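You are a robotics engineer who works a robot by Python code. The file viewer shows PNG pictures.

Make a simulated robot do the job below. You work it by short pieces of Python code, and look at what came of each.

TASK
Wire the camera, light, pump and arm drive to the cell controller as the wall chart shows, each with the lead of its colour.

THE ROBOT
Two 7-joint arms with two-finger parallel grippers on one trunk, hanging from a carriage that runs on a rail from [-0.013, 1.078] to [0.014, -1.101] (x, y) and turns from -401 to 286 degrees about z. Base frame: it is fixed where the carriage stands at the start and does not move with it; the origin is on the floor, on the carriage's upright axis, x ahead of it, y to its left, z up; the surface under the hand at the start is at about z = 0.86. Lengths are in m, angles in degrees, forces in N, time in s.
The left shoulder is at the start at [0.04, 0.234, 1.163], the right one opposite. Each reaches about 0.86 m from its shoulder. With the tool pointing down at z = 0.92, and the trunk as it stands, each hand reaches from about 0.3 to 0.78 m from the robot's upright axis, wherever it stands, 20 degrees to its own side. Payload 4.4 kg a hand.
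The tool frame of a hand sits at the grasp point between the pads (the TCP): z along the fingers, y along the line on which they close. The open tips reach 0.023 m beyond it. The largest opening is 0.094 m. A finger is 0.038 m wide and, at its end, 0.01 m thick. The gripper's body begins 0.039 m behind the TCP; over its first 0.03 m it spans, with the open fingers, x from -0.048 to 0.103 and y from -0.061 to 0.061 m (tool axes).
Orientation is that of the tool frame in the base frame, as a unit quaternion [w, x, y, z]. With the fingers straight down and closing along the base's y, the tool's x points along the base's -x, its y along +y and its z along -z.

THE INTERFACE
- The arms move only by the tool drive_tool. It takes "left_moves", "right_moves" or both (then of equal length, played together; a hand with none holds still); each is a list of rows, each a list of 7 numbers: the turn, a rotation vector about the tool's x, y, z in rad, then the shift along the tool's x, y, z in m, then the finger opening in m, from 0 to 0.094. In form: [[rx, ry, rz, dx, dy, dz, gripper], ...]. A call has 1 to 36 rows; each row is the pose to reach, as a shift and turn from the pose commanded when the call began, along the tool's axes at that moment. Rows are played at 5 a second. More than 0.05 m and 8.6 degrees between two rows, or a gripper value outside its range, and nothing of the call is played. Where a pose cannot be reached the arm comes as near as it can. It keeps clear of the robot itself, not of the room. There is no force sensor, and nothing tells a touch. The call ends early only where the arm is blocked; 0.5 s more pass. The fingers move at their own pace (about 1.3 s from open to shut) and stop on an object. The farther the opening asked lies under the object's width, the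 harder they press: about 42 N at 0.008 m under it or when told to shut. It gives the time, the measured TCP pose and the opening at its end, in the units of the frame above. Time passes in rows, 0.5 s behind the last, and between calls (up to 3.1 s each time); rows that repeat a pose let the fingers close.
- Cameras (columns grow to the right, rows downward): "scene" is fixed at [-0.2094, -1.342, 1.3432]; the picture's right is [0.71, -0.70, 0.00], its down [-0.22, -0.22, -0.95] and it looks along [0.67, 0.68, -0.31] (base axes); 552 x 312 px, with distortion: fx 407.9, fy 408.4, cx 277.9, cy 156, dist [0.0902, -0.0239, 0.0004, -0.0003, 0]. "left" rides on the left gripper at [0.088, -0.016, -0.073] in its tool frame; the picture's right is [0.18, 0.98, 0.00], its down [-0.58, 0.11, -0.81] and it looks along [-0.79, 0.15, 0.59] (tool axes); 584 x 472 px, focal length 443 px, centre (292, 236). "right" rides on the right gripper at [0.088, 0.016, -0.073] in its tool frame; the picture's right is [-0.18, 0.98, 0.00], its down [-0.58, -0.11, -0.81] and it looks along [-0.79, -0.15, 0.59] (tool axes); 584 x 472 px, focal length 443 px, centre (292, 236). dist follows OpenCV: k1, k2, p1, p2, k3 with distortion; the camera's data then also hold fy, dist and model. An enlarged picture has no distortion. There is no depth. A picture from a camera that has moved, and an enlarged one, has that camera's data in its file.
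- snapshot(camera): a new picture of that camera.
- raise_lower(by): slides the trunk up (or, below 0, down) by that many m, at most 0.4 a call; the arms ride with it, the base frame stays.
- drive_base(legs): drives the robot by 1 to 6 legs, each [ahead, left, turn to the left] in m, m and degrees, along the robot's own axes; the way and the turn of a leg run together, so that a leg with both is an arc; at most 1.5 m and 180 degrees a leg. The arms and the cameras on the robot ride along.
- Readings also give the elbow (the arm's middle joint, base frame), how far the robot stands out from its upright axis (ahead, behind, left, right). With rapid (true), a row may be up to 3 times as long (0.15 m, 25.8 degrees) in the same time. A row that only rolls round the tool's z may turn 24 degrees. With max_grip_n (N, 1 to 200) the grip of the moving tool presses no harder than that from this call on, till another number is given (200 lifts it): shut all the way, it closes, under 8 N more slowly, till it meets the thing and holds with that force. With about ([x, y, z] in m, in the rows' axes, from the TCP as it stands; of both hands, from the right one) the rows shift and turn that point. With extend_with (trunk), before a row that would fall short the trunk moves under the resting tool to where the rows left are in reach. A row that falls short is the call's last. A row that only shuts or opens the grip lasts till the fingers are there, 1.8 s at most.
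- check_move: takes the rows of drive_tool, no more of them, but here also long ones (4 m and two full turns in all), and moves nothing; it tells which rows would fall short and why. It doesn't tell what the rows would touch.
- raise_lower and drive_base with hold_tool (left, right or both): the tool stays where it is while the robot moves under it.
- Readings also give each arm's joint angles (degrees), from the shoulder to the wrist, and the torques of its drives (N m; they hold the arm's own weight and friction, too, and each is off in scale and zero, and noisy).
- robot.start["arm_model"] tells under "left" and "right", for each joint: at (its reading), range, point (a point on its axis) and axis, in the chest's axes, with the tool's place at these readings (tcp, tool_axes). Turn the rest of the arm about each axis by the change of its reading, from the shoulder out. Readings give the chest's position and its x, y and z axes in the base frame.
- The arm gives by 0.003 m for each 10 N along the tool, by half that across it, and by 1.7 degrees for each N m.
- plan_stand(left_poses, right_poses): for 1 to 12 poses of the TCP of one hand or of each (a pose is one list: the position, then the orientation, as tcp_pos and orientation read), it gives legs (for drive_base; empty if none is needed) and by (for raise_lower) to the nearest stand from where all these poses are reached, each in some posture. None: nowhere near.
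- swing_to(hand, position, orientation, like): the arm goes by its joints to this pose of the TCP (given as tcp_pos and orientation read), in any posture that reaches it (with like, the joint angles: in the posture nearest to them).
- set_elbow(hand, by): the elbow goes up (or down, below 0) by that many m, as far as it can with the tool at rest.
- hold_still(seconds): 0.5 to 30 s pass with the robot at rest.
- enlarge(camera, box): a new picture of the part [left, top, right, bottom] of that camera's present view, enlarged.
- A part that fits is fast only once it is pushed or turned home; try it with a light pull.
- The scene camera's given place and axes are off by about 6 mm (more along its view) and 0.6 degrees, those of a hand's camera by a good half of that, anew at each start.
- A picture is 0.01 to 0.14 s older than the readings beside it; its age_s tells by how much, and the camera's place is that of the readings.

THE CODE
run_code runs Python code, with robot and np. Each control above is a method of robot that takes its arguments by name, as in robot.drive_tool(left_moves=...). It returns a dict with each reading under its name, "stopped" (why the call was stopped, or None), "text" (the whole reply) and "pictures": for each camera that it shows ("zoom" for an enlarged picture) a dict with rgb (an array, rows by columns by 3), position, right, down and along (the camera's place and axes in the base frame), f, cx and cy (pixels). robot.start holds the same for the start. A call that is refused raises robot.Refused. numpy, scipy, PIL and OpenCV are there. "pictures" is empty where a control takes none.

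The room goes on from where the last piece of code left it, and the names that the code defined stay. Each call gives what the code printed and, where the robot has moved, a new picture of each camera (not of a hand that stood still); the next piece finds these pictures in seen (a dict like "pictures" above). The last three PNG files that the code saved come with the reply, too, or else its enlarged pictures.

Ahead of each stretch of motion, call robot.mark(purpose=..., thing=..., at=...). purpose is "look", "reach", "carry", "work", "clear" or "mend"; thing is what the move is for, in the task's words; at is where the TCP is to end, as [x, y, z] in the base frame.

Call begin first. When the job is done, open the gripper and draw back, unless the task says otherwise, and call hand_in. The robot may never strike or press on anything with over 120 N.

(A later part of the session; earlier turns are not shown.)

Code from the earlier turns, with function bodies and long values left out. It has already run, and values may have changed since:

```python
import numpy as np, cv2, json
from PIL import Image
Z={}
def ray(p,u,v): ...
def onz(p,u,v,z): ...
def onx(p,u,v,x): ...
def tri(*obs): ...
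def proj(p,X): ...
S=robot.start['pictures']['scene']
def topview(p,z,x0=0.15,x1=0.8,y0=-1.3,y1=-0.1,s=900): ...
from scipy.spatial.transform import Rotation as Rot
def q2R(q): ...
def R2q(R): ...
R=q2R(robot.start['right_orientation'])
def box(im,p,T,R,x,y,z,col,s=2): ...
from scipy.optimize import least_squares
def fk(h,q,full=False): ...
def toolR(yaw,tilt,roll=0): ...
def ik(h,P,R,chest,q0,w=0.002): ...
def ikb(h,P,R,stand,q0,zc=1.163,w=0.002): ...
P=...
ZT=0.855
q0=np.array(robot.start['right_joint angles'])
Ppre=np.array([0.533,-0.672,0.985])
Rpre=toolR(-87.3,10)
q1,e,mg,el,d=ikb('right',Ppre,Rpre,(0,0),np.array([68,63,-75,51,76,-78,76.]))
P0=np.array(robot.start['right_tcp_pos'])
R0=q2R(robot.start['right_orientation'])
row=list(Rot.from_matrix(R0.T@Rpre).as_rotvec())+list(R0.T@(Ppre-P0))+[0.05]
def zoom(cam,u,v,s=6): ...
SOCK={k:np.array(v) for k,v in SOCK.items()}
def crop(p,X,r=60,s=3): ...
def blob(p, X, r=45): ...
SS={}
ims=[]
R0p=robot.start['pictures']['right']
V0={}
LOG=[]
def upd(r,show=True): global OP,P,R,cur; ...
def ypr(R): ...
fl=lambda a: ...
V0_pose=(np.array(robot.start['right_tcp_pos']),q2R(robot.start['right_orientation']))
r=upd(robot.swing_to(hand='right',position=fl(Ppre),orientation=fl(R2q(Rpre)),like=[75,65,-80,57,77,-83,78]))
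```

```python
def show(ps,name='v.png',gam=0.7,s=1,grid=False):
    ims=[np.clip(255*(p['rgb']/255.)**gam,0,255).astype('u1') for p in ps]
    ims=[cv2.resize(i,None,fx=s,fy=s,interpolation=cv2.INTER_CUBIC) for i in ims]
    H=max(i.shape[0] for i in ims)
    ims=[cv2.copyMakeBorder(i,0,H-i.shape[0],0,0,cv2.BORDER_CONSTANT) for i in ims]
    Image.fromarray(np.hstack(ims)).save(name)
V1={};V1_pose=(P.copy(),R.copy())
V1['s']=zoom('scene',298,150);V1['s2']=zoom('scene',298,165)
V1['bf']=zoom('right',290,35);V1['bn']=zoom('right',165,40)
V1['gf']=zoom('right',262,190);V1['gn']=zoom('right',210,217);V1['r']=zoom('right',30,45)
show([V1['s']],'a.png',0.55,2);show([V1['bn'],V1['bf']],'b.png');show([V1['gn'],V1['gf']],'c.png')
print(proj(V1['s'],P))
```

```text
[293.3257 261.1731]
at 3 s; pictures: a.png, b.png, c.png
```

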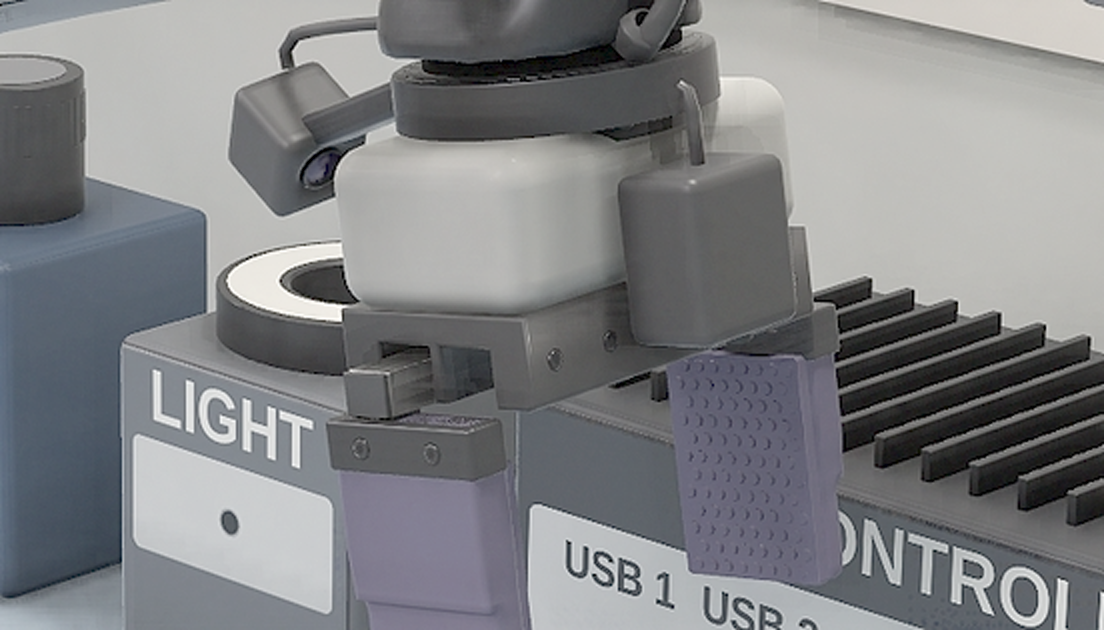

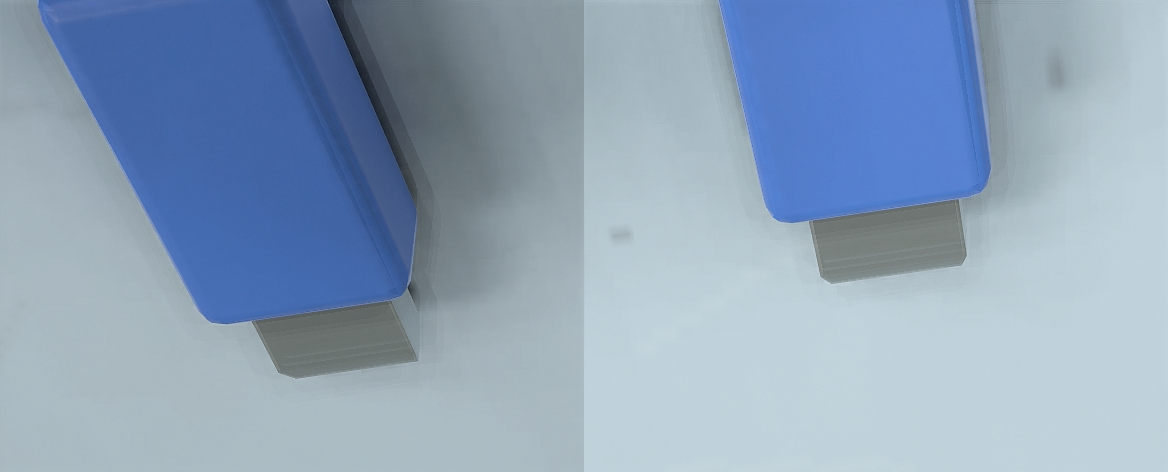

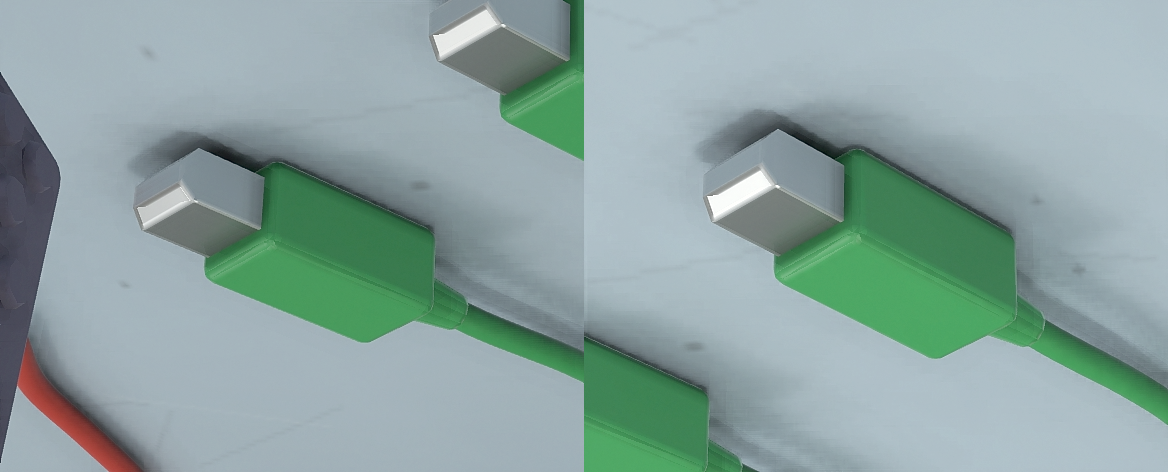

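```python
def mosaic(cam='right',n=4,rows=None,ymax=310):
    # one picture n times as fine as the camera's, put together from enlarged parts
    full=robot.snapshot(camera=cam)['pictures'][cam]
    W,H=584,472;w,h=W//n,H//n
    out=np.zeros((H*n,W*n,3),'u1');m=dict(full);m['f']=full['f']*n;m['cx']=full['cx']*n;m['cy']=full['cy']*n
    for j in range(n):
        if j*h>ymax:break
        for i in range(n):
            z=robot.enlarge(camera=cam,box=[i*w,j*h,(i+1)*w,(j+1)*h])['pictures']['zoom']
            s=m['f']/z['f']
            if i==0 and j==0:print('scale',s,z['cx'],z['cy'],z['rgb'].shape)
            A=np.array([[s,0,m['cx']-s*z['cx']+0.5*s-0.5],[0,s,m['cy']-s*z['cy']+0.5*s-0.5]])
            wz=cv2.warpAffine(z['rgb'],A,(W*n,H*n),flags=cv2.INTER_LINEAR,borderMode=cv2.BORDER_REPLICATE)
            out[j*h*n:(j+1)*h*n,i*w*n:(i+1)*w*n]=wz[j*h*n:(j+1)*h*n,i*w*n:(i+1)*w*n]
    m['rgb']=out;m['P']=P.copy();m['R']=R.copy();m['op']=OP
    return m
M1=mosaic()
Image.fromarray(M1['rgb'][:1300]).save('m.png')
def camtool(p,P,R):
    return R.T@(p['position']-P),R.T@np.array([p['right'],p['down'],p['along']]).T
print(camtool(R0p,*V0_pose));print(camtool(M1,P,R))
for x in (0.019,-0.019):
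    for y in (-0.047,0.047):
        X=P+R@np.array([x,y,0.023]);print(x,y,proj(M1,X))
for k,y in (('fl',-0.047),('fr',0.047)):
    print(k,proj(V0[k],V0_pose[0]+V0_pose[1]@np.array([0.019,y,0.023])))
```

```text
scale 1.0000564620857095 1168.0 944.0 (472, 584, 3)
(array([ 0.0882,  0.0168, -0.0716]), array([[-0.1831, -0.5805, -0.7935],
       [ 0.9831, -0.1089, -0.1473],
       [-0.001 , -0.8069,  0.5906]]))
(array([ 0.0883,  0.0169, -0.0732]), array([[-0.1846, -0.5822, -0.7918],
       [ 0.9828, -0.1109, -0.1476],
       [-0.0018, -0.8054,  0.5926]]))
0.019 -0.047 [435.4336 505.153 ]
0.019 0.047 [1864.5164  276.4653]
-0.019 -0.047 [663.1821 851.3059]
-0.019 0.047 [1802.4621  707.6168]
fl [216.0226  45.217 ]
fr [219.8247  65.3676]
at 3 s; pictures: none, as the robot has not moved
```

```python
import itertools
def gam(im,g=0.6):return np.clip(255*(im/255.)**g,0,255).astype('u1')
im=gam(M1['rgb']).copy()
for s in (-1,1):
    box(im,M1,P,R,(-.019,.019),(s*.047,s*.057),(-.03,.023),(255,255,0),1)
Image.fromarray(cv2.resize(im[:1300],None,fx=0.62,fy=0.62,interpolation=cv2.INTER_AREA)).save('m1.png')
for i in range(2):
    r=robot.snapshot(camera='right');print(r.keys());p=r['pictures']['right'];print(p['position'],p['along'])
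```

```text
dict_keys(['stopped', 'text', 'taken', 'pictures'])
[ 0.5438 -0.5717  1.0415] [-0.1044 -0.8894 -0.445 ]
dict_keys(['stopped', 'text', 'taken', 'pictures'])
[ 0.5438 -0.5717  1.0415] [-0.1044 -0.8894 -0.445 ]
at 3 s; pictures: m1.png
```

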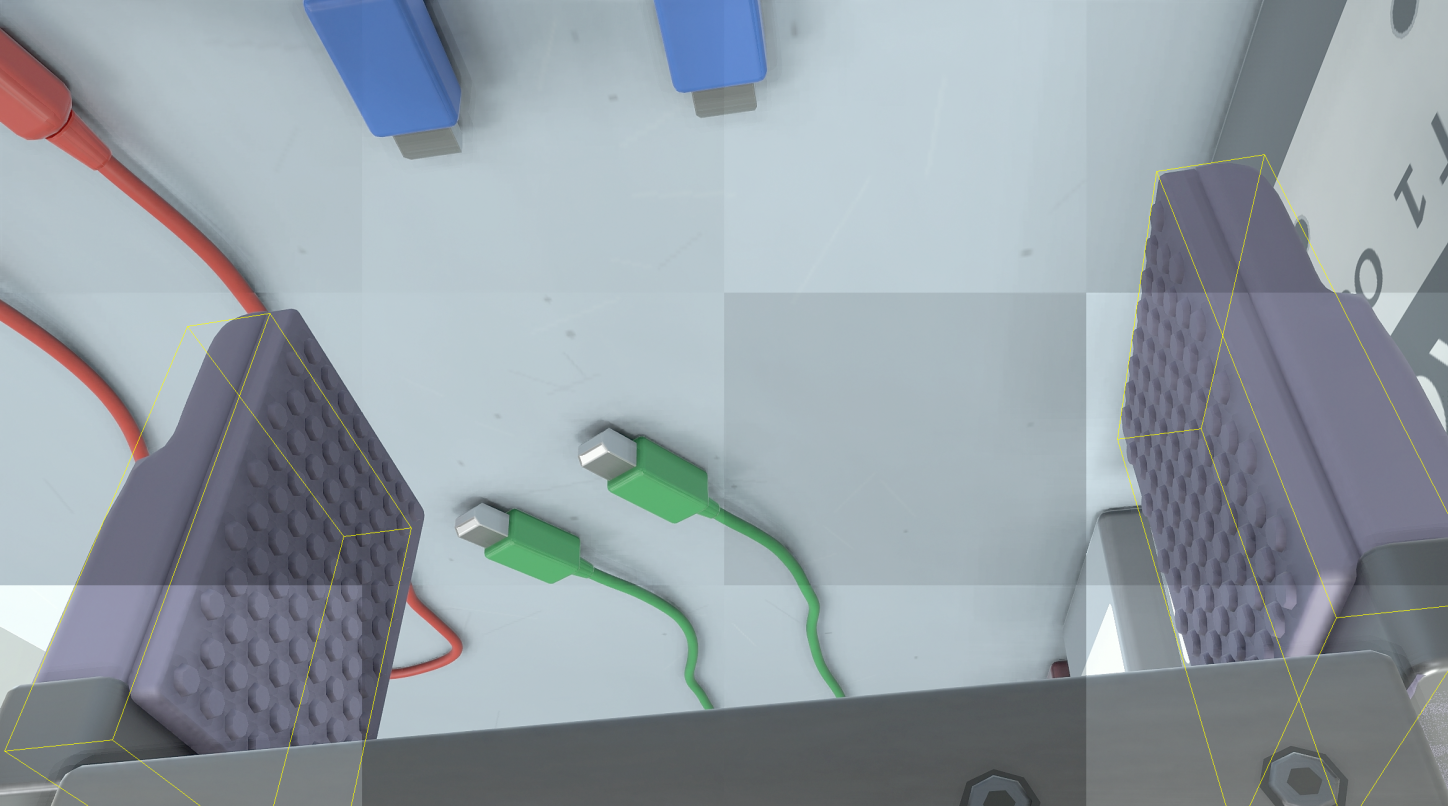

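```python
print(R0p['position'],V0['cam']['position'],V0['bf']['position'],R0p['along'],V0['bf']['along'])
def rect(ps,z,x0,x1,y0,y1,s):
    ys=y1-(np.arange(int((y1-y0)*s))+.5)/s;xs=x1-(np.arange(int((x1-x0)*s))+.5)/s
    Y,X=np.meshgrid(ys,xs);out=np.zeros(X.shape+(3,),'u1')
    for p in ps:
        D=np.stack([X,Y,np.full_like(X,z)],-1)-p['position']
        w=D@p['along'];u=p['cx']+p['f']*(D@p['right'])/w-.5;v=p['cy']+p['f']*(D@p['down'])/w-.5
        im=cv2.remap(p['rgb'],u.astype('f4'),v.astype('f4'),cv2.INTER_LINEAR)
        ok=(w>0)&(u>=0)&(v>=0)&(u<p['rgb'].shape[1]-1)&(v<p['rgb'].shape[0]-1);out[ok]=im[ok]
    return out
def enh(im):
    g=im.astype('f4');b=cv2.medianBlur(im,31).astype('f4');return np.clip(128+(g-b)*5,0,255).astype('u1')
V1['s3']=zoom('scene',330,222);V1['s4']=zoom('scene',300,215)
reg=(0.44,0.62,-0.88,-0.64,2400)
A=rect([M1],ZT,*reg);B=rect([R0p,V0['fl'],V0['bn'],V0['bf']],ZT,*reg);C=rect([V1['s3'],V1['s4']],ZT,*reg)
Image.fromarray(np.vstack([np.hstack([enh(A),enh(B)]),np.hstack([enh(C),A])])).save('r.png')
```

```text
[ 0.239  -0.4002  1.3008] [ 0.239  -0.4002  1.3008] [ 0.239  -0.4002  1.3008] [ 0.7932 -0.1489 -0.5906] [ 0.7932 -0.1489 -0.5906]
at 3 s; pictures: r.png
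```

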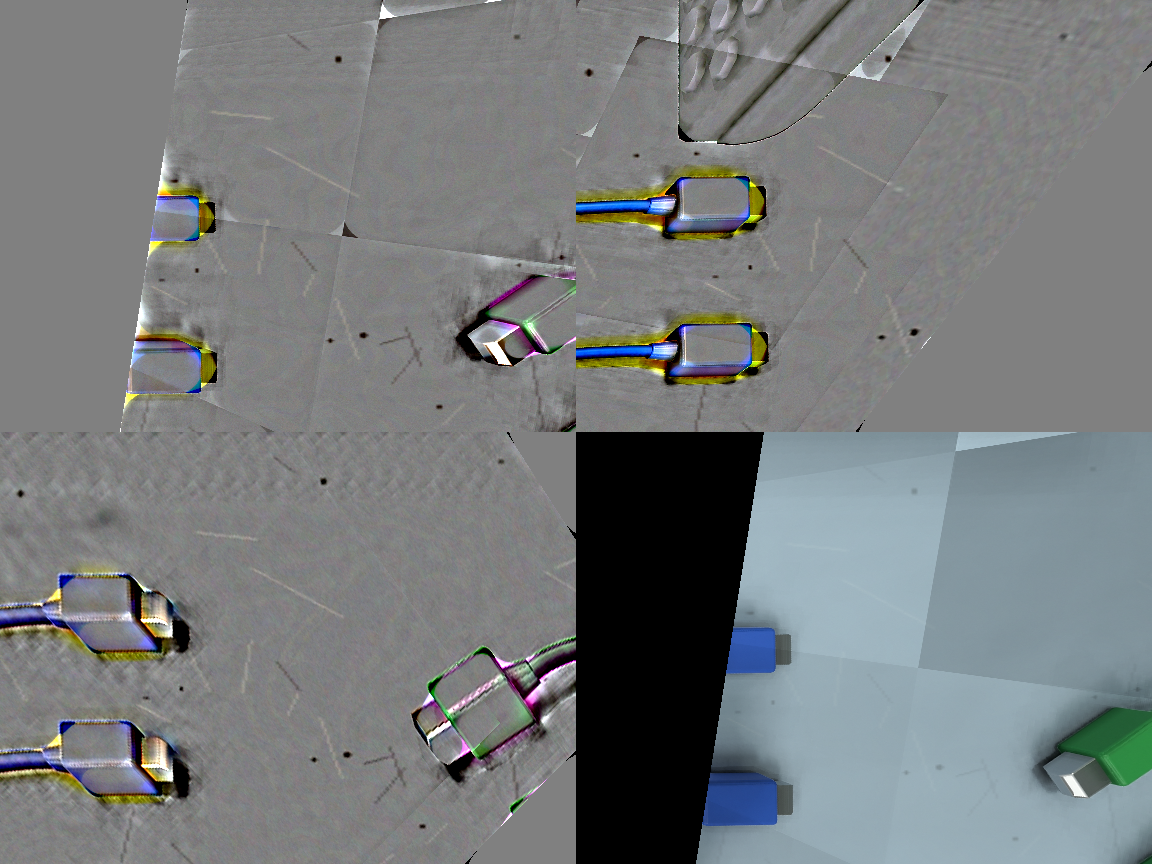

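```python
VIEW={}   # name -> dict(P,R,cp,cR)
def camR(p):
    U,_,Vt=np.linalg.svd(np.array([p['right'],p['down'],p['along']]).T);return U@Vt
def addview(n,p,P,R):VIEW[n]=dict(P=np.array(P),R=np.array(R),cp=np.array(p['position']),cR=camR(p))
addview('v0',R0p,*V0_pose);addview('v1',M1,*V1_pose)
OBS=[]  # (view, point name, x, y normalised, sigma rad)
def nrm(p,u,v):return ((u-p['cx'])/p['f'],(v-p['cy'])/p['f'])
def ob(view,name,p,u,v,sig=0.0004):OBS.append((view,name,*nrm(p,u,v),sig))
def speck(ps,X,rad=0.004):
    # refine a dark speck near table point X (given camera data); returns picture and pixel
    for p in ps:
        u,v=proj(p,X)
        if not(8<u<p['rgb'].shape[1]-8 and 8<v<p['rgb'].shape[0]-8):continue
        s=10000;im=rect([p],X[2],X[0]-rad,X[0]+rad+1e-9,X[1]-rad,X[1]+rad+1e-9,s).astype('f4').mean(2)
        g=cv2.GaussianBlur(im,(0,0),5);d=np.median(g)-g
        j,i=np.unravel_index(d.argmax(),d.shape);w=np.clip(d-0.5*d.max(),0,None)
        n,lab=cv2.connectedComponents((w>0).astype('u1'));w=w*(lab==lab[j,i])
        jj,ii=np.mgrid[:d.shape[0],:d.shape[1]];j=(w*jj).sum()/w.sum();i=(w*ii).sum()/w.sum()
        Y=np.array([X[0]+rad-(j+.5)/s,X[1]+rad-(i+.5)/s,X[2]]);return p,proj(p,Y),d.max()
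    return None
seeds={'t1':[(338,59),(312,59),(323,49)],'t2':[(363,335),(338,332),(347,322)],'t3':[(330,340),(305,337),(314,327)],'t4':[(197,270),(174,267),(181,257)],'t6':[(517,37),(487,37),(500,29)],'t7':[(439,407),None,(422,394)],'t8':[None,(13,73),(20,61)]}
PT={}
for k,ss in seeds.items():
    for vn,ps,sd in zip(('v1','v0','scene'),([M1],[V0['bf'],V0['bn'],V0['fl'],R0p],[V1['s3'],V1['s4']]),ss):
        if sd is None:continue
        X=np.array([0.62-sd[1]/2400,-0.64-sd[0]/2400,ZT]);p,uv,c=speck(ps,X);ob(vn,k,p,*uv,0.0003 if p['f']>1000 else 0.0009);PT[k]=X
for k in SOCK:
    ob('scene',k,SS[k],*SS[k]['uv'],0.0002);PT[k]=SOCK[k].copy()
    if k in V0:ob('v0',k,V0[k],*V0[k]['uv'],0.0002)
ob('v1','o1',M1,1404/0.62,14/0.62,0.004)
TOOLOBS=[(nrm(V0['fl'],294,23),[.019,-.047,.023]),(nrm(V0['fr'],220,56),[.019,.047,.023]),(nrm(M1,686,831),[-.019,-.047,.023]),(nrm(M1,1809,686),[-.019,.047,.023])]
SCTOOL=[('v0',nrm(Z['g3'],517/2,562/2),[-.019,.047,.023]),('v0',nrm(Z['g3'],362/2,577/2),[.019,.047,.023]),('v1',nrm(V1['s'],692/2,576/2),[.019,.047,.023]),('v1',nrm(V1['s'],812/2,586/2),[-.019,.047,.023])]
m_t0,m_R0=camtool(M1,*V1_pose);U,_,Vt=np.linalg.svd(m_R0);m_R0=U@Vt;m_t0=np.array([0.0882,0.0168,-0.0724])
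SR0=camR(S);SP0=np.array(S['position'])
rv=lambda v:Rot.from_rotvec(v).as_matrix()
def BA(use='tcp',sp=0.0005,sr=0.001,verbose=True,usetool=True):
    global CAL
    vs=list(VIEW);names=sorted({o[1] for o in OBS});ni={n:i for i,n in enumerate(names)};vi={n:i for i,n in enumerate(vs)}
    x0=np.r_[np.zeros(12),ZT,0.902,0.634,0,np.zeros(6*len(vs)),np.concatenate([PT[n] for n in names])]
    base=[]
    for v in vs:
        V=VIEW[v];Rc=V['cR']@m_R0.T;Pc=V['cp']-Rc@m_t0
        base.append((V['P'],V['R']) if use=='tcp' else (Pc,Rc) if use=='cam' else ((V['P']+Pc)/2,Rot.from_matrix([V['R'],Rc]).mean().as_matrix()))
    ov=np.array([vi.get(o[0],len(vs)) for o in OBS]);on=np.array([ni[o[1]] for o in OBS]);oxy=np.array([o[2:4] for o in OBS]);osg=np.array([o[4] for o in OBS])
    tb=[ni[n] for n in names if n[0]=='t'];sk=[ni[n] for n in names if n in SOCK]
    def unpack(x):
        mt=m_t0+x[:3];mR=m_R0@rv(x[3:6]);sP=SP0+x[6:9];sR=SR0@rv(x[9:12])
        dv=x[16:16+6*len(vs)].reshape(-1,6);X=x[16+6*len(vs):].reshape(-1,3)
        Rs=Rot.from_rotvec(dv[:,3:]).as_matrix()
        T=[(b[0]+d[:3],r@b[1]) for b,d,r in zip(base,dv,Rs)]
        return mt,mR,sP,sR,dv,X,T
    def f(x):
        mt,mR,sP,sR,dv,X,T=unpack(x)
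        CP=np.array([p+r@mt for p,r in T]+[sP]);CR=np.array([r@mR for p,r in T]+[sR])
        d=np.einsum('nij,ni->nj',CR[ov],X[on]-CP[ov]);res=[((d[:,:2]/d[:,2:]-oxy)/osg[:,None]).ravel()]
        if usetool:
          for xy,Y in TOOLOBS:
            d=mR.T@(np.array(Y)-mt);res.append((d[:2]/d[2]-xy)/0.005)
        for v,xy,Y in SCTOOL:
            p,r=T[vi[v]];d=sR.T@(p+r@np.array(Y)-sP);res.append((d[:2]/d[2]-xy)/0.0007)
        res+=[x[:3]/0.003,x[3:6]/0.006,x[6:9]/0.008,x[9:12]/0.01,(dv[:,:3]/sp).ravel(),(dv[:,3:]/sr).ravel(),(X[tb,2]-x[12])/0.00005,(X[sk,2]-x[13])/0.0001,(X[sk,0]-x[14]-x[15]*(X[sk,1]+0.7))/0.0002]
        return np.concatenate(res)
    s=least_squares(f,x0,x_scale=0.001,loss='soft_l1',f_scale=2.0);mt,mR,sP,sR,dv,X,T=unpack(s.x)
    sd=np.sqrt(np.diag(np.linalg.pinv(s.jac.T@s.jac)))
    CAL=dict(mt=mt,mR=mR,sP=sP,sR=sR,X={n:X[ni[n]] for n in names},T=dict(zip(vs,T)),zt=s.x[12],zs=s.x[13],xs=s.x[14],sl=s.x[15],res=s.fun,dv=dv)
    if verbose:
        print(use,'cost',round(s.cost,1),'n',len(s.fun)-len(x0),'mount',s.x[:3]*1000,'+-',sd[:3]*1000,np.degrees(s.x[3:6]),'scene',s.x[6:9]*1000,np.degrees(s.x[9:12]))
        print('  zt,zs,xs,slope',s.x[12:16],'+-',sd[12:16]);print('  dv mm',np.round(dv[:,:3]*1000,2).tolist())
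        rr=np.abs(s.fun[:2*len(OBS)].reshape(-1,2)).max(1);print('  bad',[(OBS[i][:2],round(rr[i],1)) for i in np.where(rr>3)[0]],'tool',s.fun[2*len(OBS):2*len(OBS)+16].round(1))
    return s
for u in('tcp','cam','mean'):BA(u)
for k in SOCK:print(k,CAL['X'][k])
```

```text
Traceback (most recent call last):
  File "code17", line 26, in <module>
    X=np.array([0.62-sd[1]/2400,-0.64-sd[0]/2400,ZT]);p,uv,c=speck(ps,X);ob(vn,k,p,*uv,0.0003 if p['f']>1000 else 0.0009);PT[k]=X
                                                      ^^^^^^
TypeError: cannot unpack non-iterable NoneType object
at 3 s; pictures: none, as the robot has not moved
```

```python
OBS=[];PT={}
for k,ss in seeds.items():
    for vn,ps,sd in zip(('v1','v0','scene'),([M1],[V0['bf'],V0['bn'],V0['fl'],R0p],[V1['s3'],V1['s4']]),ss):
        if sd is None:continue
        X=np.array([0.62-sd[1]/2400,-0.64-sd[0]/2400,ZT]);o=speck(ps,X)
        if o is None: print('skip',k,vn);continue
        p,uv,c=o;ob(vn,k,p,*uv,0.0003 if p['f']>1000 else 0.0009);PT[k]=X
for k in SOCK:
    ob('scene',k,SS[k],*SS[k]['uv'],0.0002);PT[k]=SOCK[k].copy()
    if k in V0:ob('v0',k,V0[k],*V0[k]['uv'],0.0002)
TOOLOBS=[(nrm(V0['fl'],294,23),[.019,-.047,.023]),(nrm(V0['fr'],220,56),[.019,.047,.023]),(nrm(M1,686,831),[-.019,-.047,.023]),(nrm(M1,1809,686),[-.019,.047,.023])]
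SCTOOL=[('v0',nrm(Z['g3'],517/2,562/2),[-.019,.047,.023]),('v0',nrm(Z['g3'],362/2,577/2),[.019,.047,.023]),('v1',nrm(V1['s'],692/2,576/2),[.019,.047,.023]),('v1',nrm(V1['s'],812/2,586/2),[-.019,.047,.023])]
m_t0,m_R0=camtool(M1,*V1_pose);U,_,Vt=np.linalg.svd(m_R0);m_R0=U@Vt;m_t0=np.array([0.0882,0.0168,-0.0724])
SR0=camR(S);SP0=np.array(S['position'])
rv=lambda v:Rot.from_rotvec(v).as_matrix()
def BA(use='tcp',sp=0.0005,sr=0.001,verbose=True,usetool=True):
    global CAL
    vs=list(VIEW);names=sorted({o[1] for o in OBS});ni={n:i for i,n in enumerate(names)};vi={n:i for i,n in enumerate(vs)}
    x0=np.r_[np.zeros(12),ZT,0.902,0.634,0,np.zeros(6*len(vs)),np.concatenate([PT[n] for n in names])]
    base=[]
    for v in vs:
        V=VIEW[v];Rc=V['cR']@m_R0.T;Pc=V['cp']-Rc@m_t0
        base.append((V['P'],V['R']) if use=='tcp' else (Pc,Rc) if use=='cam' else ((V['P']+Pc)/2,Rot.from_matrix([V['R'],Rc]).mean().as_matrix()))
    ov=np.array([vi.get(o[0],len(vs)) for o in OBS]);on=np.array([ni[o[1]] for o in OBS]);oxy=np.array([o[2:4] for o in OBS]);osg=np.array([o[4] for o in OBS])
    tb=[ni[n] for n in names if n[0]=='t'];sk=[ni[n] for n in names if n in SOCK]
    def unpack(x):
        mt=m_t0+x[:3];mR=m_R0@rv(x[3:6]);sP=SP0+x[6:9];sR=SR0@rv(x[9:12])
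        dv=x[16:16+6*len(vs)].reshape(-1,6);X=x[16+6*len(vs):].reshape(-1,3)
        Rs=Rot.from_rotvec(dv[:,3:]).as_matrix()
        T=[(b[0]+d[:3],r@b[1]) for b,d,r in zip(base,dv,Rs)]
        return mt,mR,sP,sR,dv,X,T
    def f(x):
        mt,mR,sP,sR,dv,X,T=unpack(x)
        CP=np.array([p+r@mt for p,r in T]+[sP]);CR=np.array([r@mR for p,r in T]+[sR])
        d=np.einsum('nij,ni->nj',CR[ov],X[on]-CP[ov]);res=[((d[:,:2]/d[:,2:]-oxy)/osg[:,None]).ravel()]
        if usetool:
          for xy,Y in TOOLOBS:
            d=mR.T@(np.array(Y)-mt);res.append((d[:2]/d[2]-xy)/0.005)
        for v,xy,Y in SCTOOL:
            p,r=T[vi[v]];d=sR.T@(p+r@np.array(Y)-sP);res.append((d[:2]/d[2]-xy)/0.0007)
        res+=[x[:3]/0.003,x[3:6]/0.006,x[6:9]/0.008,x[9:12]/0.01,(dv[:,:3]/sp).ravel(),(dv[:,3:]/sr).ravel(),(X[tb,2]-x[12])/0.00005,(X[sk,2]-x[13])/0.0001,(X[sk,0]-x[14]-x[15]*(X[sk,1]+0.7))/0.0002]
        return np.concatenate(res)
    s=least_squares(f,x0,x_scale=0.001,loss='soft_l1',f_scale=2.0);mt,mR,sP,sR,dv,X,T=unpack(s.x)
    sd=np.sqrt(np.diag(np.linalg.pinv(s.jac.T@s.jac)))
    CAL=dict(mt=mt,mR=mR,sP=sP,sR=sR,X={n:X[ni[n]] for n in names},T=dict(zip(vs,T)),zt=s.x[12],zs=s.x[13],xs=s.x[14],sl=s.x[15],res=s.fun,dv=dv)
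    if verbose:
        print(use,'cost',round(s.cost,1),'n',len(s.fun)-len(x0),'mount',s.x[:3]*1000,'+-',sd[:3]*1000,np.degrees(s.x[3:6]),'scene',s.x[6:9]*1000,np.degrees(s.x[9:12]))
        print('  zt,zs,xs,slope',s.x[12:16],'+-',sd[12:16]);print('  dv mm',np.round(dv[:,:3]*1000,2).tolist())
        rr=np.abs(s.fun[:2*len(OBS)].reshape(-1,2)).max(1);print('  bad',[(OBS[i][:2],round(rr[i],1)) for i in np.where(rr>3)[0]],'tool',s.fun[2*len(OBS):2*len(OBS)+16].round(1))
    return s
for u in('tcp','cam','mean'):BA(u)
for k in SOCK:print(k,CAL['X'][k])
```

```text
skip t2 v0
tcp cost 45.7 n 52 mount [ 2.761  -0.41   -3.7196] +- [0.4788 0.4707 0.5691] [-0.2145 -0.271  -0.1832] scene [-5.8632 -0.5169  1.502 ] [ 0.1153 -0.0507 -0.3198]
  zt,zs,xs,slope [ 0.8604  0.9081  0.6275 -0.0096] +- [0.0008 0.0008 0.0007 0.0028]
  dv mm [[0.06, -0.17, 0.13], [-0.04, 0.17, -0.14]]
  bad [(('v0', 't1'), np.float64(14.6))] tool [ 0.1 -0.1 -0.3 -0.2  1.1  0.5 -0.1  1.4 -0.1 -0.  -1.2  0.  -2.  -0.   1.7  0.6]
cam cost 45.4 n 52 mount [ 2.5596 -0.4033 -3.7645] +- [0.4788 0.4702 0.5693] [-0.1266 -0.2924 -0.1457] scene [-4.4644  0.9979  0.8196] [ 0.1327 -0.0609 -0.3641]
  zt,zs,xs,slope [ 0.861   0.9087  0.6275 -0.0105] +- [0.0008 0.0008 0.0007 0.0028]
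  dv mm [[0.05, -0.23, 0.26], [-0.04, 0.22, -0.26]]
  bad [(('v0', 't1'), np.float64(14.5))] tool [-0.  -0.1 -0.3 -0.3  1.1  0.7 -0.1  1.4  0.   0.2 -1.2  0.3 -1.6 -0.2  2.1  0.4]
mean cost 45.3 n 52 mount [ 2.6606 -0.4068 -3.7435] +- [0.4786 0.4703 0.5689] [-0.1704 -0.2816 -0.1648] scene [-5.1577  0.2365  1.1559] [ 0.1241 -0.0561 -0.342 ]
  zt,zs,xs,slope [ 0.8607  0.9084  0.6275 -0.0101] +- [0.0008 0.0008 0.0007 0.0028]
  dv mm [[0.06, -0.2, 0.19], [-0.04, 0.2, -0.2]]
  bad [(('v0', 't1'), np.float64(14.5))] tool [ 0.  -0.1 -0.3 -0.3  1.1  0.6 -0.1  1.4 -0.   0.1 -1.2  0.2 -1.8 -0.1  1.9  0.5]
cam [ 0.6237 -0.3249  0.9084]
light [ 0.625  -0.4544  0.9084]
usb1 [ 0.6264 -0.5914  0.9084]
usb2 [ 0.6269 -0.6362  0.9084]
o1 [ 0.6273 -0.6811  0.9084]
o2 [ 0.6277 -0.7259  0.9084]
o3 [ 0.6282 -0.7707  0.9084]
net [ 0.6287 -0.8155  0.9084]
pump [ 0.63   -0.9526  0.9084]
arm [ 0.6314 -1.0922  0.9084]
at 3 s; pictures: none, as the robot has not moved
```

```python
OBS=[o for o in OBS if o[:2]!=('v0','t1')]
BA('mean');ZT=CAL['zt']
def cp(p,view=None,pose=None):
    # picture with corrected camera data
    q=dict(p)
    if view=='scene':pos,Rc=CAL['sP'],CAL['sR']
    else:
        Pv,Rv=CAL['T'][view] if pose is None else pose;pos=Pv+Rv@CAL['mt'];Rc=Rv@CAL['mR']
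    q['position']=pos;q['right'],q['down'],q['along']=Rc.T;return q
sc=lambda p:cp(p,'scene')
print('ctrl top left',tri((sc(Z['s1']),207,103),(cp(Z['e'],'v0'),236,243)))
print('light top right',tri((sc(Z['s1']),167,108),(cp(Z['e'],'v0'),360,192)))
print('cam top right',tri((sc(Z['s1']),83,73),(cp(Z['f'],'v0'),143,412)))
print('fin1 front top',tri((sc(Z['s1']),228,98),(cp(Z['e'],'v0'),203,281)))
V1['s5']=zoom('scene',365,170);V1['s6']=zoom('scene',490,215);V1['s7']=zoom('scene',430,200)
p=sc(V1['s']);im=cv2.resize(gam(p['rgb']),None,fx=2,fy=2,interpolation=cv2.INTER_CUBIC);Pv,Rv=CAL['T']['v1']
box(im,p,Pv,Rv,(-.019,.019),(.047,.057),(-.03,.023),(255,255,0));box(im,p,Pv,Rv,(-.048,-.026),(-.014,.014),(-.047,-.085),(255,0,0))
Image.fromarray(im).save('a.png')
show([V1['s5']],'b.png',0.5,2);show([V1['s7'],V1['s6']],'c.png',0.6,1)
```

```text
mean cost 9.1 n 50 mount [ 2.6875 -0.4126 -4.5651] +- [0.4823 0.4774 0.5759] [-0.0507 -0.2674 -0.2512] scene [-4.0968 -1.5479  0.8796] [ 0.1266 -0.1628 -0.3411]
  zt,zs,xs,slope [ 0.8604  0.9082  0.6271 -0.011 ] +- [0.0008 0.0007 0.0007 0.0027]
  dv mm [[0.08, -0.16, 0.07], [-0.06, 0.16, -0.08]]
  bad [] tool [ 0.4 -0.6 -0.7 -0.5  1.3  0.1 -0.4  1.1  0.4 -0.1 -0.8  0.1 -1.8 -0.7  1.9 -0.1]
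ctrl top left (array([ 0.6287, -0.5548,  0.9685]), [0.0005, 0.0005])
light top right (array([ 0.627 , -0.4974,  0.9492]), [0.0011, 0.0011])
cam top right (array([ 0.624 , -0.3635,  0.9601]), [0.001, 0.001])
fin1 front top (array([ 0.6412, -0.5736,  0.9767]), [0.0008, 0.0008])
at 3 s; pictures: a.png, b.png, c.png
```

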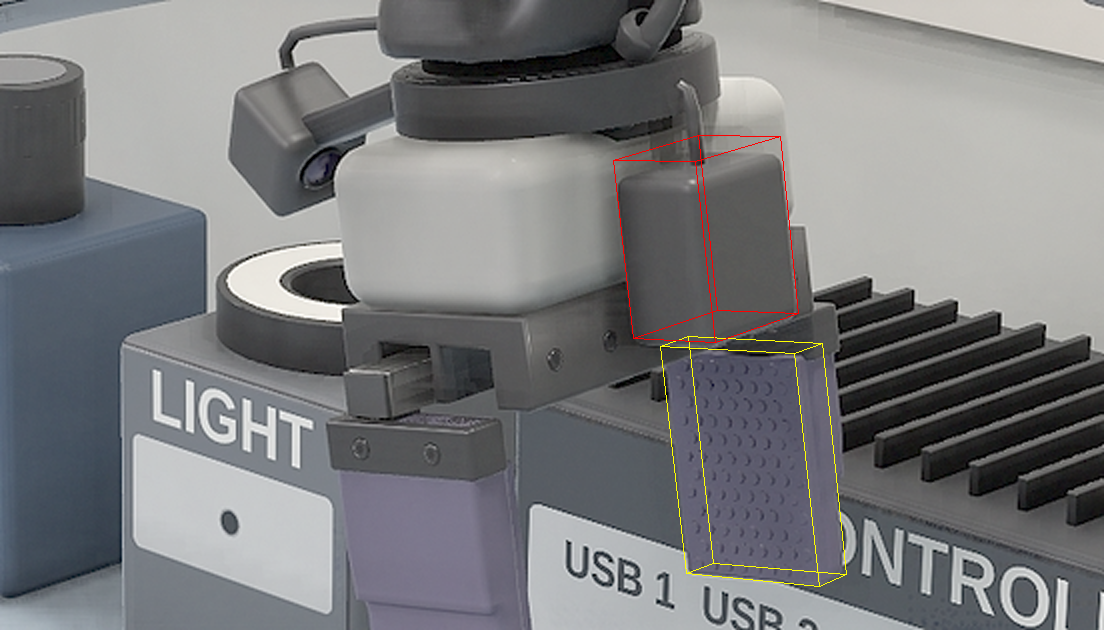

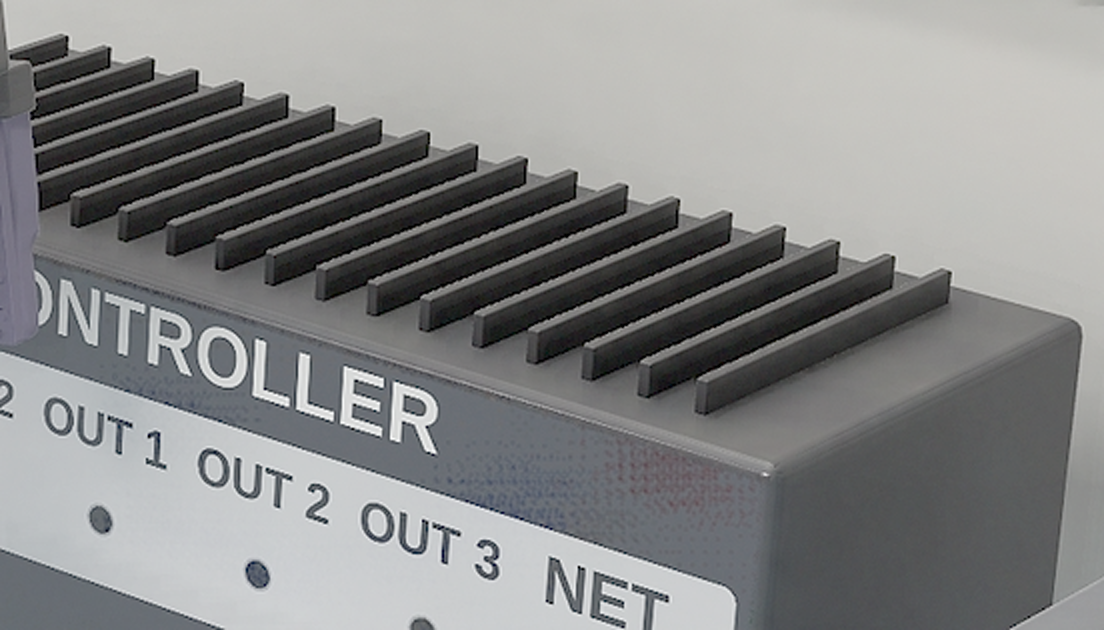

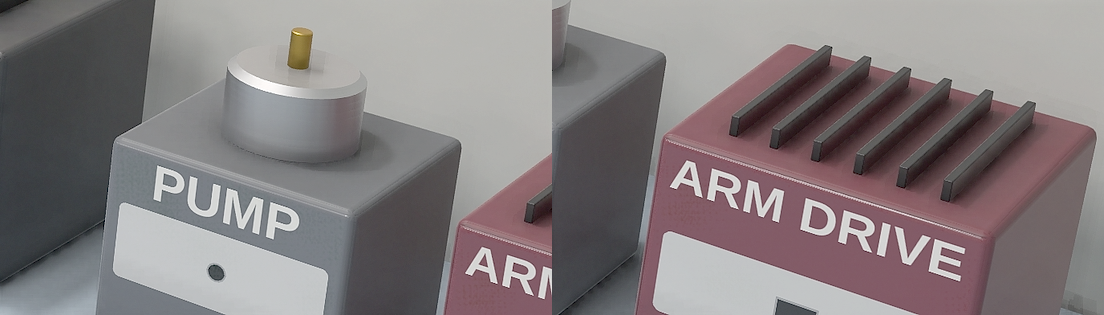

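```python
YAW0=0.71
# plug frame: origin at the centre of the body's front face, x to the tip, z up
def plugpts(d,part):
    L,W,H,l,w,h=d[:6]
    if part=='body':
        r=0.0015;c=np.array(list(itertools.product((-L+r,-r),(-W/2+r,W/2-r),(-H/2+r,H/2-r))))
        s=np.array([v for v in itertools.product((-1,-.5,0,.5,1),repeat=3) if any(v)]);s=s/np.linalg.norm(s,axis=1)[:,None]*r
        return (c[:,None]+s[None]).reshape(-1,3)
    if len(d)>6:
        a=np.linspace(0,2*np.pi,24,endpoint=False)
        return np.array([[x,k*w/2*np.cos(t),k*w/2*np.sin(t)] for t in a for x,k in ((0,1),(l-0.0015,1),(l,0.6))])
    return np.array(list(itertools.product((0,l),(-w/2,w/2),(-h/2,h/2))))
def projN(p,X):
    d=X-p['position'];z=d@p['along'];return np.stack([p['cx']+p['f']*(d@p['right'])/z,p['cy']+p['f']*(d@p['down'])/z],-1)
def overlay(p,O,Rp,d,s=1,g=0.7,extra=()):
    im=cv2.resize(gam(p['rgb'],g),None,fx=s,fy=s,interpolation=cv2.INTER_CUBIC)
    for part,col in (('body',(255,255,255)),('metal',(255,0,255))):
        uv=projN(p,O+plugpts(d,part)@Rp.T)*s-.5
        cv2.polylines(im,[np.round(cv2.convexHull(uv.astype('f4'))*8).astype('i4')],True,col,1,cv2.LINE_AA,3)
    for X in extra:cv2.drawMarker(im,tuple(np.round(proj(p,X)*s-.5).astype(int).tolist()),(0,255,0),0,14)
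    return im
def cmask(rgb,col):
    f=cv2.GaussianBlur(rgb.astype('f4'),(0,0),0.8)+6;r,g,b=f[...,0],f[...,1],f[...,2]
    return {'blue':(b/r>1.75)&(b/g>1.3),'green':(g/r>1.4)&(g/b>1.18),'red':(r/g>1.5)&(r/b>1.5),'yellow':(r/b>1.5)&(g/b>1.35)}[col]
def edgepts(p,col,O,Rp,d,band=0.003):
    m=cmask(p['rgb'],col).astype('u1');m=cv2.morphologyEx(m,cv2.MORPH_CLOSE,np.ones((5,5),'u1'))
    cs,_=cv2.findContours(m,cv2.RETR_EXTERNAL,cv2.CHAIN_APPROX_NONE);E=np.vstack([c[:,0] for c in cs]).astype(float)+.5
    H,W=m.shape;E=E[(E[:,0]>3)&(E[:,1]>3)&(E[:,0]<W-3)&(E[:,1]<H-3)]
    k=p['f']/((O-p['position'])@p['along'])
    return E,k
def hulld(uv,E):
    h=cv2.convexHull(uv.astype('f4'),returnPoints=False)[:,0];h=uv[h];e=np.roll(h,-1,0)-h;n=np.stack([e[:,1],-e[:,0]],1);n/=np.linalg.norm(n,axis=1)[:,None]+1e-12
    if ((h.mean(0)-h[0])@n[0])>0:n=-n
    return ((E[:,None]-h[None])*n[None]).sum(2).max(1)
Rz=lambda a:Rot.from_euler('z',a,degrees=True).as_matrix()
def fitplug(ps,col,xy,yaw,d,free_d=False,zt=None,bands=(0.004,0.002,0.001,0.0006)):
    zt=ZT if zt is None else zt;x=np.r_[xy,yaw/1000,d[:3],zt];d0=list(d)
    def un(x):
        dd=list(x[3:6] if free_d else d0[:3])+d0[3:];return np.array([x[0],x[1],(x[6] if free_d else zt)+dd[2]/2]),Rz(x[2]*1000),dd
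    EE=[edgepts(p,col,*un(x)) for p in ps]
    for band in bands:
        O,Rp,dd=un(x);sel=[]
        for p,(E,k) in zip(ps,EE):
            dist=hulld(projN(p,O+plugpts(dd,'body')@Rp.T),E)/k
            neck=np.array([[xx,yy,zz] for xx in(-dd[0],-dd[0]-0.03) for yy in(-.004,.004) for zz in(-.004,.004)])
            ok=(np.abs(dist)<band)&(hulld(projN(p,O+neck@Rp.T),E)>0)
            if (O-p['position'])@Rp[:,0]<0:ok&=hulld(projN(p,O+plugpts(dd,'metal')@Rp.T),E)/k>0.0008
            sel.append(E[ok][::2])
        def f(x):
            O,Rp,dd=un(x);B=O+plugpts(dd,'body')@Rp.T
            return np.concatenate([(hulld(projN(p,B),E)+0.5)/k/0.0002 for p,E,(_,k) in zip(ps,sel,EE) if len(E)]+[(x[3:6]-d0[:3])/0.002,[(x[6]-zt)/0.0003]])
        s=least_squares(f,x,x_scale=0.001,diff_step=None,loss='soft_l1');x=s.x
    O,Rp,dd=un(x);print(col,'O',O,'yaw',round(x[2]*1000,2),'d',np.array(dd[:3]),'zt',x[6].round(4),'n',[len(e) for e in sel],'rms mm',round(0.2*np.sqrt(np.mean(s.fun**2)),2))
    return O,x[2]*1000,dd
def tile(ims,name,cols=2):
    H=max(i.shape[0] for i in ims);W=max(i.shape[1] for i in ims)
    ims=[cv2.copyMakeBorder(i,0,H-i.shape[0],0,W-i.shape[1],cv2.BORDER_CONSTANT) for i in ims]
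    while len(ims)%cols:ims.append(np.zeros((H,W,3),'u1'))
    Image.fromarray(np.vstack([np.hstack(ims[i:i+cols]) for i in range(0,len(ims),cols)])).save(name)
DB=[0.03,0.018,0.011,0.009,0.012,0.0045]
ps=[cp(V1['bf'],'v1'),cp(V0['bf'],'v0'),sc(V1['s4'])]
O,yw,DB=fitplug(ps,'blue',[0.528,-0.71],-87,DB,True)
ps2=[cp(V1['bn'],'v1'),cp(V0['bn'],'v0'),sc(V1['s4'])]
O2,yw2,D2=fitplug(ps2,'blue',[0.469,-0.71],-87,DB,True)
tile([overlay(p,O,Rz(yw),DB) for p in ps]+[overlay(ps2[0],O2,Rz(yw2),D2)],'a.png')
```

```text
blue O [ 0.5279 -0.7101  0.8659] yaw -89.11 d [0.0295 0.0175 0.0108] zt 0.8605 n [306, 194, 61] rms mm 0.08
blue O [ 0.4682 -0.7111  0.8657] yaw -89.23 d [0.0295 0.0176 0.0109] zt 0.8602 n [402, 216, 62] rms mm 0.08
at 3 s; pictures: a.png
```

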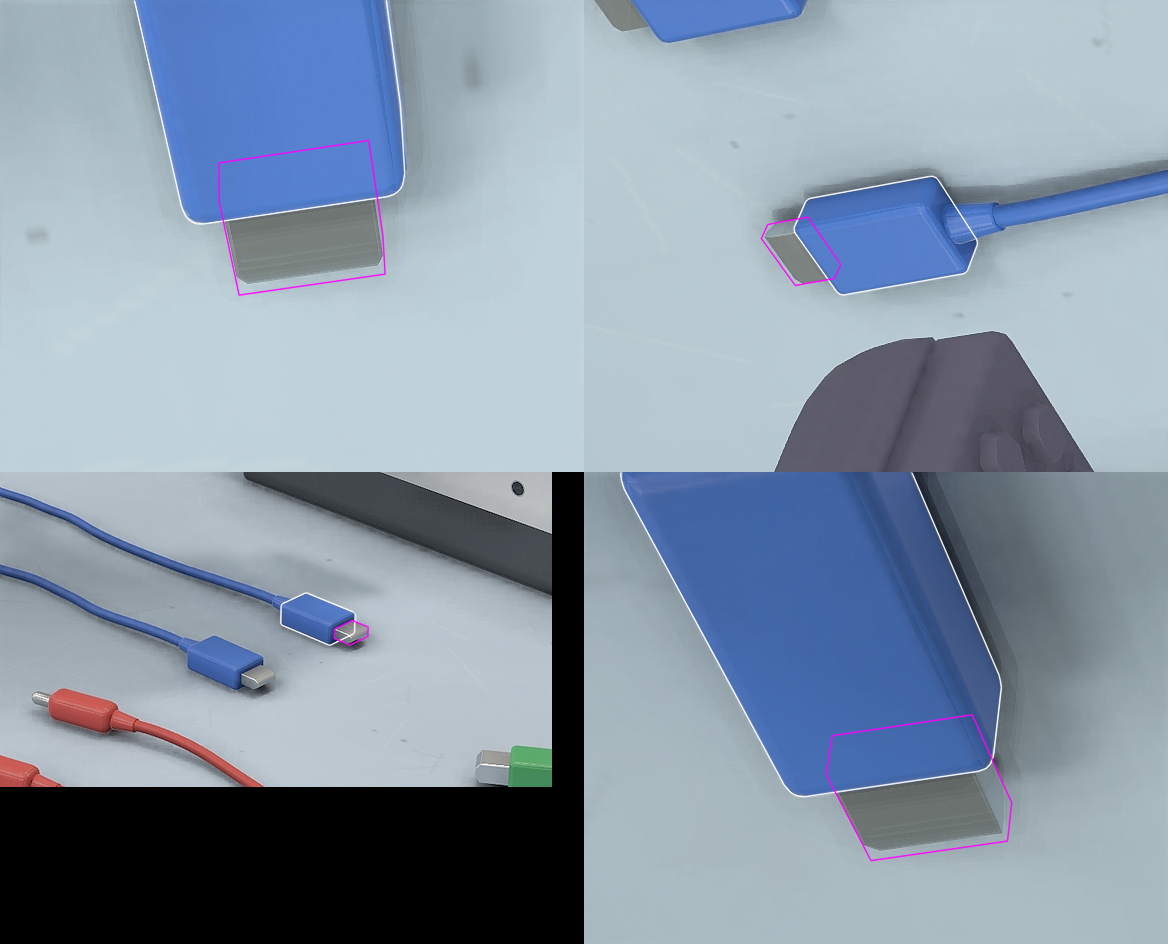

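```python
from scipy.spatial.transform import Slerp
def path(wps,P0,R0,g0,v=0.04,w=7.5,rad=0.03,nmin=2):
    # wps: list of (P,R,grip); corners rounded; eased rows
    Ps=[P0]+[np.array(a[0]) for a in wps];Rs=[R0]+[a[1] for a in wps];Gs=[g0]+[a[2] for a in wps]
    seg=[max(np.linalg.norm(Ps[i+1]-Ps[i])/v,np.degrees(Rot.from_matrix(Rs[i].T@Rs[i+1]).magnitude())/w,1e-3) for i in range(len(wps))]
    k=np.r_[0,np.cumsum(seg)];N=600;s=np.linspace(0,k[-1],N)
    rvs=np.array([Rot.from_matrix(R0.T@r).as_rotvec() for r in Rs])
    D=np.c_[rvs,(np.array(Ps)-P0)@R0,Gs];Y=np.stack([np.interp(s,k,D[:,j]) for j in range(7)],1)
    if len(wps)>1:
        m=max(1,int(min(rad/v,0.9*min(seg[0],seg[-1]))/k[-1]*N))
        pad=np.vstack([2*Y[0]-Y[m:0:-1],Y,2*Y[-1]-Y[-2:-m-2:-1]]);ker=np.hanning(2*m+3)[1:-1];ker/=ker.sum()
        Y=np.stack([np.convolve(pad[:,j],ker,'valid') for j in range(7)],1)
    n=max(nmin,int(np.ceil(k[-1]+1.5)));t=np.arange(1,n+1);ta=min(1.5,n/2);vv=k[-1]/(n-ta)
    ss=np.where(t<ta,vv*t*t/2/ta,np.where(t>n-ta,k[-1]-vv*(n-t)**2/2/ta,vv*(t-ta/2)))
    rows=np.stack([np.interp(ss,s,Y[:,j]) for j in range(7)],1);rows[:,6]=np.clip(rows[:,6],0,0.094)
    return rows
def go(wps,ref=None,g0=None,hold=0,extra=None,check=False,kw={},**a):
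    global CP,CR,CG
    P0,R0=(CP,CR) if ref is None else ref
    rows=path(wps,P0,R0,CG if g0 is None else g0,**a)
    rows=[fl(r) for r in rows]+[fl(rows[-1])]*hold
    if extra is not None:rows.append(rows[-1][:6]+[extra])
    if check:
        print(len(rows),'rows',robot.check_move(right_moves=rows)['text']);return rows
    r=robot.drive_tool(right_moves=rows,**kw);upd(r)
    CP,CR,CG=np.array(wps[-1][0]),wps[-1][1],rows[-1][6]
    print('   rows',len(rows),'err mm',(P-CP)*1000,'deg',np.degrees(Rot.from_matrix(R@CR.T).as_rotvec()))
    if r['stopped']:print(r['text'])
    return r
TILT=9
def grasp_pose(O,yaw,zt,tilt=TILT,back=0.004,clr=0.0012):
    Rg=toolR(yaw,tilt);f=Rz(yaw)[:,0]
    front=Rg@np.array([-.019,0,.023]);rear=Rg@np.array([.019,0,.023])
    Pg=O-f*(back+front@f);Pg[2]=zt+clr-rear[2];return Pg,Rg
CP,CR,CG=P.copy(),R.copy(),0.094
Pg,Rg=grasp_pose(O,yw,ZT);print(Pg)
r=go([(Pg+[0,0,0.016],Rg,0.04)],v=0.03)
```

```text
[ 0.5274 -0.6838  0.8873]
t 4.6 stop None P [ 0.5298 -0.6841  0.9027] ypr [-89.0181   9.084    0.0845] open 0.04
   q [71.0, 64.4, -76.5, 52.8, 76.8, -80.3, 78.1] tau [16.89, 5.29, 8.46, 0.07, -0.15, -0.02, -0.03] chest [0.0003, -0.0008, 1.1637]
   rows 5 err mm [ 2.3581 -0.3281 -0.5775] deg [-0.0826 -0.0859  0.088 ]
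at 5 s; pictures: scene, right
```

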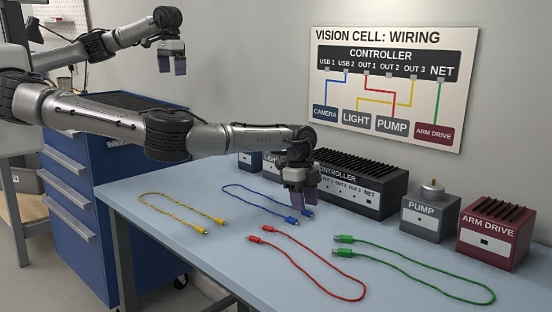

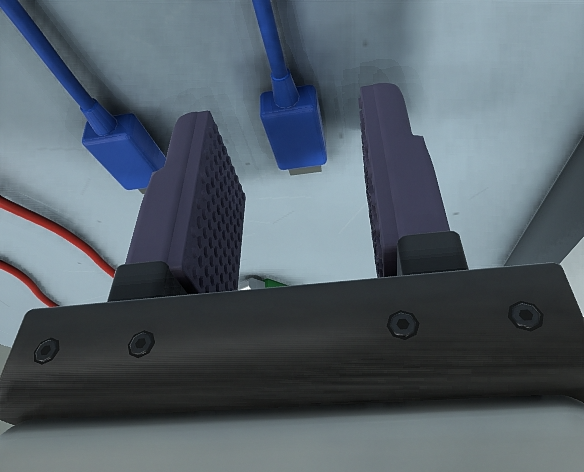

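```python
import io,contextlib
def mos(n=4):
    with contextlib.redirect_stdout(io.StringIO()):return mosaic(n=n)
def uncal(p,view,X):
    # table point X as it appears by the corrected camera, for speck()
    return cp(p,view)
def findspecks(p,reg,zt,s=3000,thr=9):
    im=rect([p],zt,*reg,s);g=im.astype('f4').mean(2);b=cv2.medianBlur(im,31).astype('f4').mean(2)
    d=cv2.GaussianBlur(b-g,(0,0),1.2)/np.maximum(b,30)*180;out=[]
    n,lab,st,ce=cv2.connectedComponentsWithStats((d>thr).astype('u1'))
    for i in range(1,n):
        x,y,w,h,A=st[i]
        if not(5<A<130 and w<14 and h<14 and max(w,h)<1.6*min(w,h)):continue
        j,k=int(ce[i][1]),int(ce[i][0])
        if j<14 or k<14 or j>g.shape[0]-15 or k>g.shape[1]-15:continue
        ring=[im[j+int(12*np.sin(a)),k+int(12*np.cos(a))].astype(float) for a in np.arange(0,6.28,0.4)];ring=np.array(ring)
        if ring.mean(1).min()<60 or ring.mean(1).std()>7 or np.ptp(ring.mean(0))>45:continue
        out.append(np.array([reg[1]-(ce[i][1]+.5)/s,reg[3]-(ce[i][0]+.5)/s,zt]))
    return out
# table specks from the scene camera, all over the work area
SZ=[zoom('scene',u,v) for u in range(150,520,62) for v in (190,225,260,290)]
SPK={}
for p in SZ:
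    pc=sc(p);c=np.array([onz(pc,u,v,ZT) for u in(0,552) for v in (0,315)]);lo=np.maximum(c.min(0),[0.22,-1.25,0]);hi=np.minimum(c.max(0),[0.615,-0.15,1])
    if (hi[:2]-lo[:2]).min()<0.02:continue
    for X in findspecks(pc,(lo[0],hi[0],lo[1],hi[1]),ZT):
        if any(np.linalg.norm(X-Y)<0.003 for Y in list(SPK.values())+[v for k,v in CAL['X'].items() if k[0]=='t']):continue
        o=speck([pc],X,0.003)
        if o is None:continue
        n='t%d'%(100+len(SPK));SPK[n]=onz(pc,*o[1],ZT);PT[n]=SPK[n];SPK[n+'_uv']=np.array([*nrm(pc,*o[1]),9])
SPUV={k[:-3]:v[:2] for k,v in SPK.items() if k.endswith('_uv')};SPK={k:v for k,v in SPK.items() if not k.endswith('_uv')}
print(len(SPK))
def addspecks(vn,m,tol=0.0045):
    pc=cp(m,pose=CAL['T'].get(vn,(VIEW[vn]['P'],VIEW[vn]['R'])));c=pc['position']
    reg=(max(0.21,c[0]-0.3),min(0.62,c[0]+0.3),c[1]-0.3,c[1]+0.3);known=dict(SPK);known.update({k:v for k,v in CAL['X'].items() if k[0]=='t'});got=[]
    for X in findspecks(pc,reg,ZT):
        k=min(known,key=lambda k:np.linalg.norm(known[k]-X));d=known[k]-X
        if np.linalg.norm(d)>tol or any(o[:2]==(vn,k) for o in OBS):continue
        o=speck([pc],X,0.003)
        if o is None:continue
        ob(vn,k,pc,*o[1],0.0006);got.append((k,np.round(d[:2]*1000,1).tolist()))
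        if k in SPUV and not any(o[:2]==('scene',k) for o in OBS):OBS.append(('scene',k,*SPUV[k],0.0003))
    print(vn,got)
M2=mos();addview('v2',M2,P,R);print(camtool(M2,P,R)[0])
addspecks('v1',M1);addspecks('v2',M2)
im=gam(M2['rgb']).copy();pc=cp(M2,pose=(P,R))
for s in (-1,1):box(im,pc,P,R,(-.019,.019),(s*.02,s*.03),(-.03,.023),(255,255,0),1)
Image.fromarray(im[200:1100,600:1900]).save('a.png')
```

```text
20
[ 0.0891  0.0153 -0.0722]
v1 [('t124', [-0.2, -0.0])]
v2 [('t1', [-1.0, -0.5]), ('t4', [-1.4, -0.3]), ('t124', [-2.3, -0.9]), ('t126', [-2.9, -1.6])]
at 5 s; pictures: a.png
```

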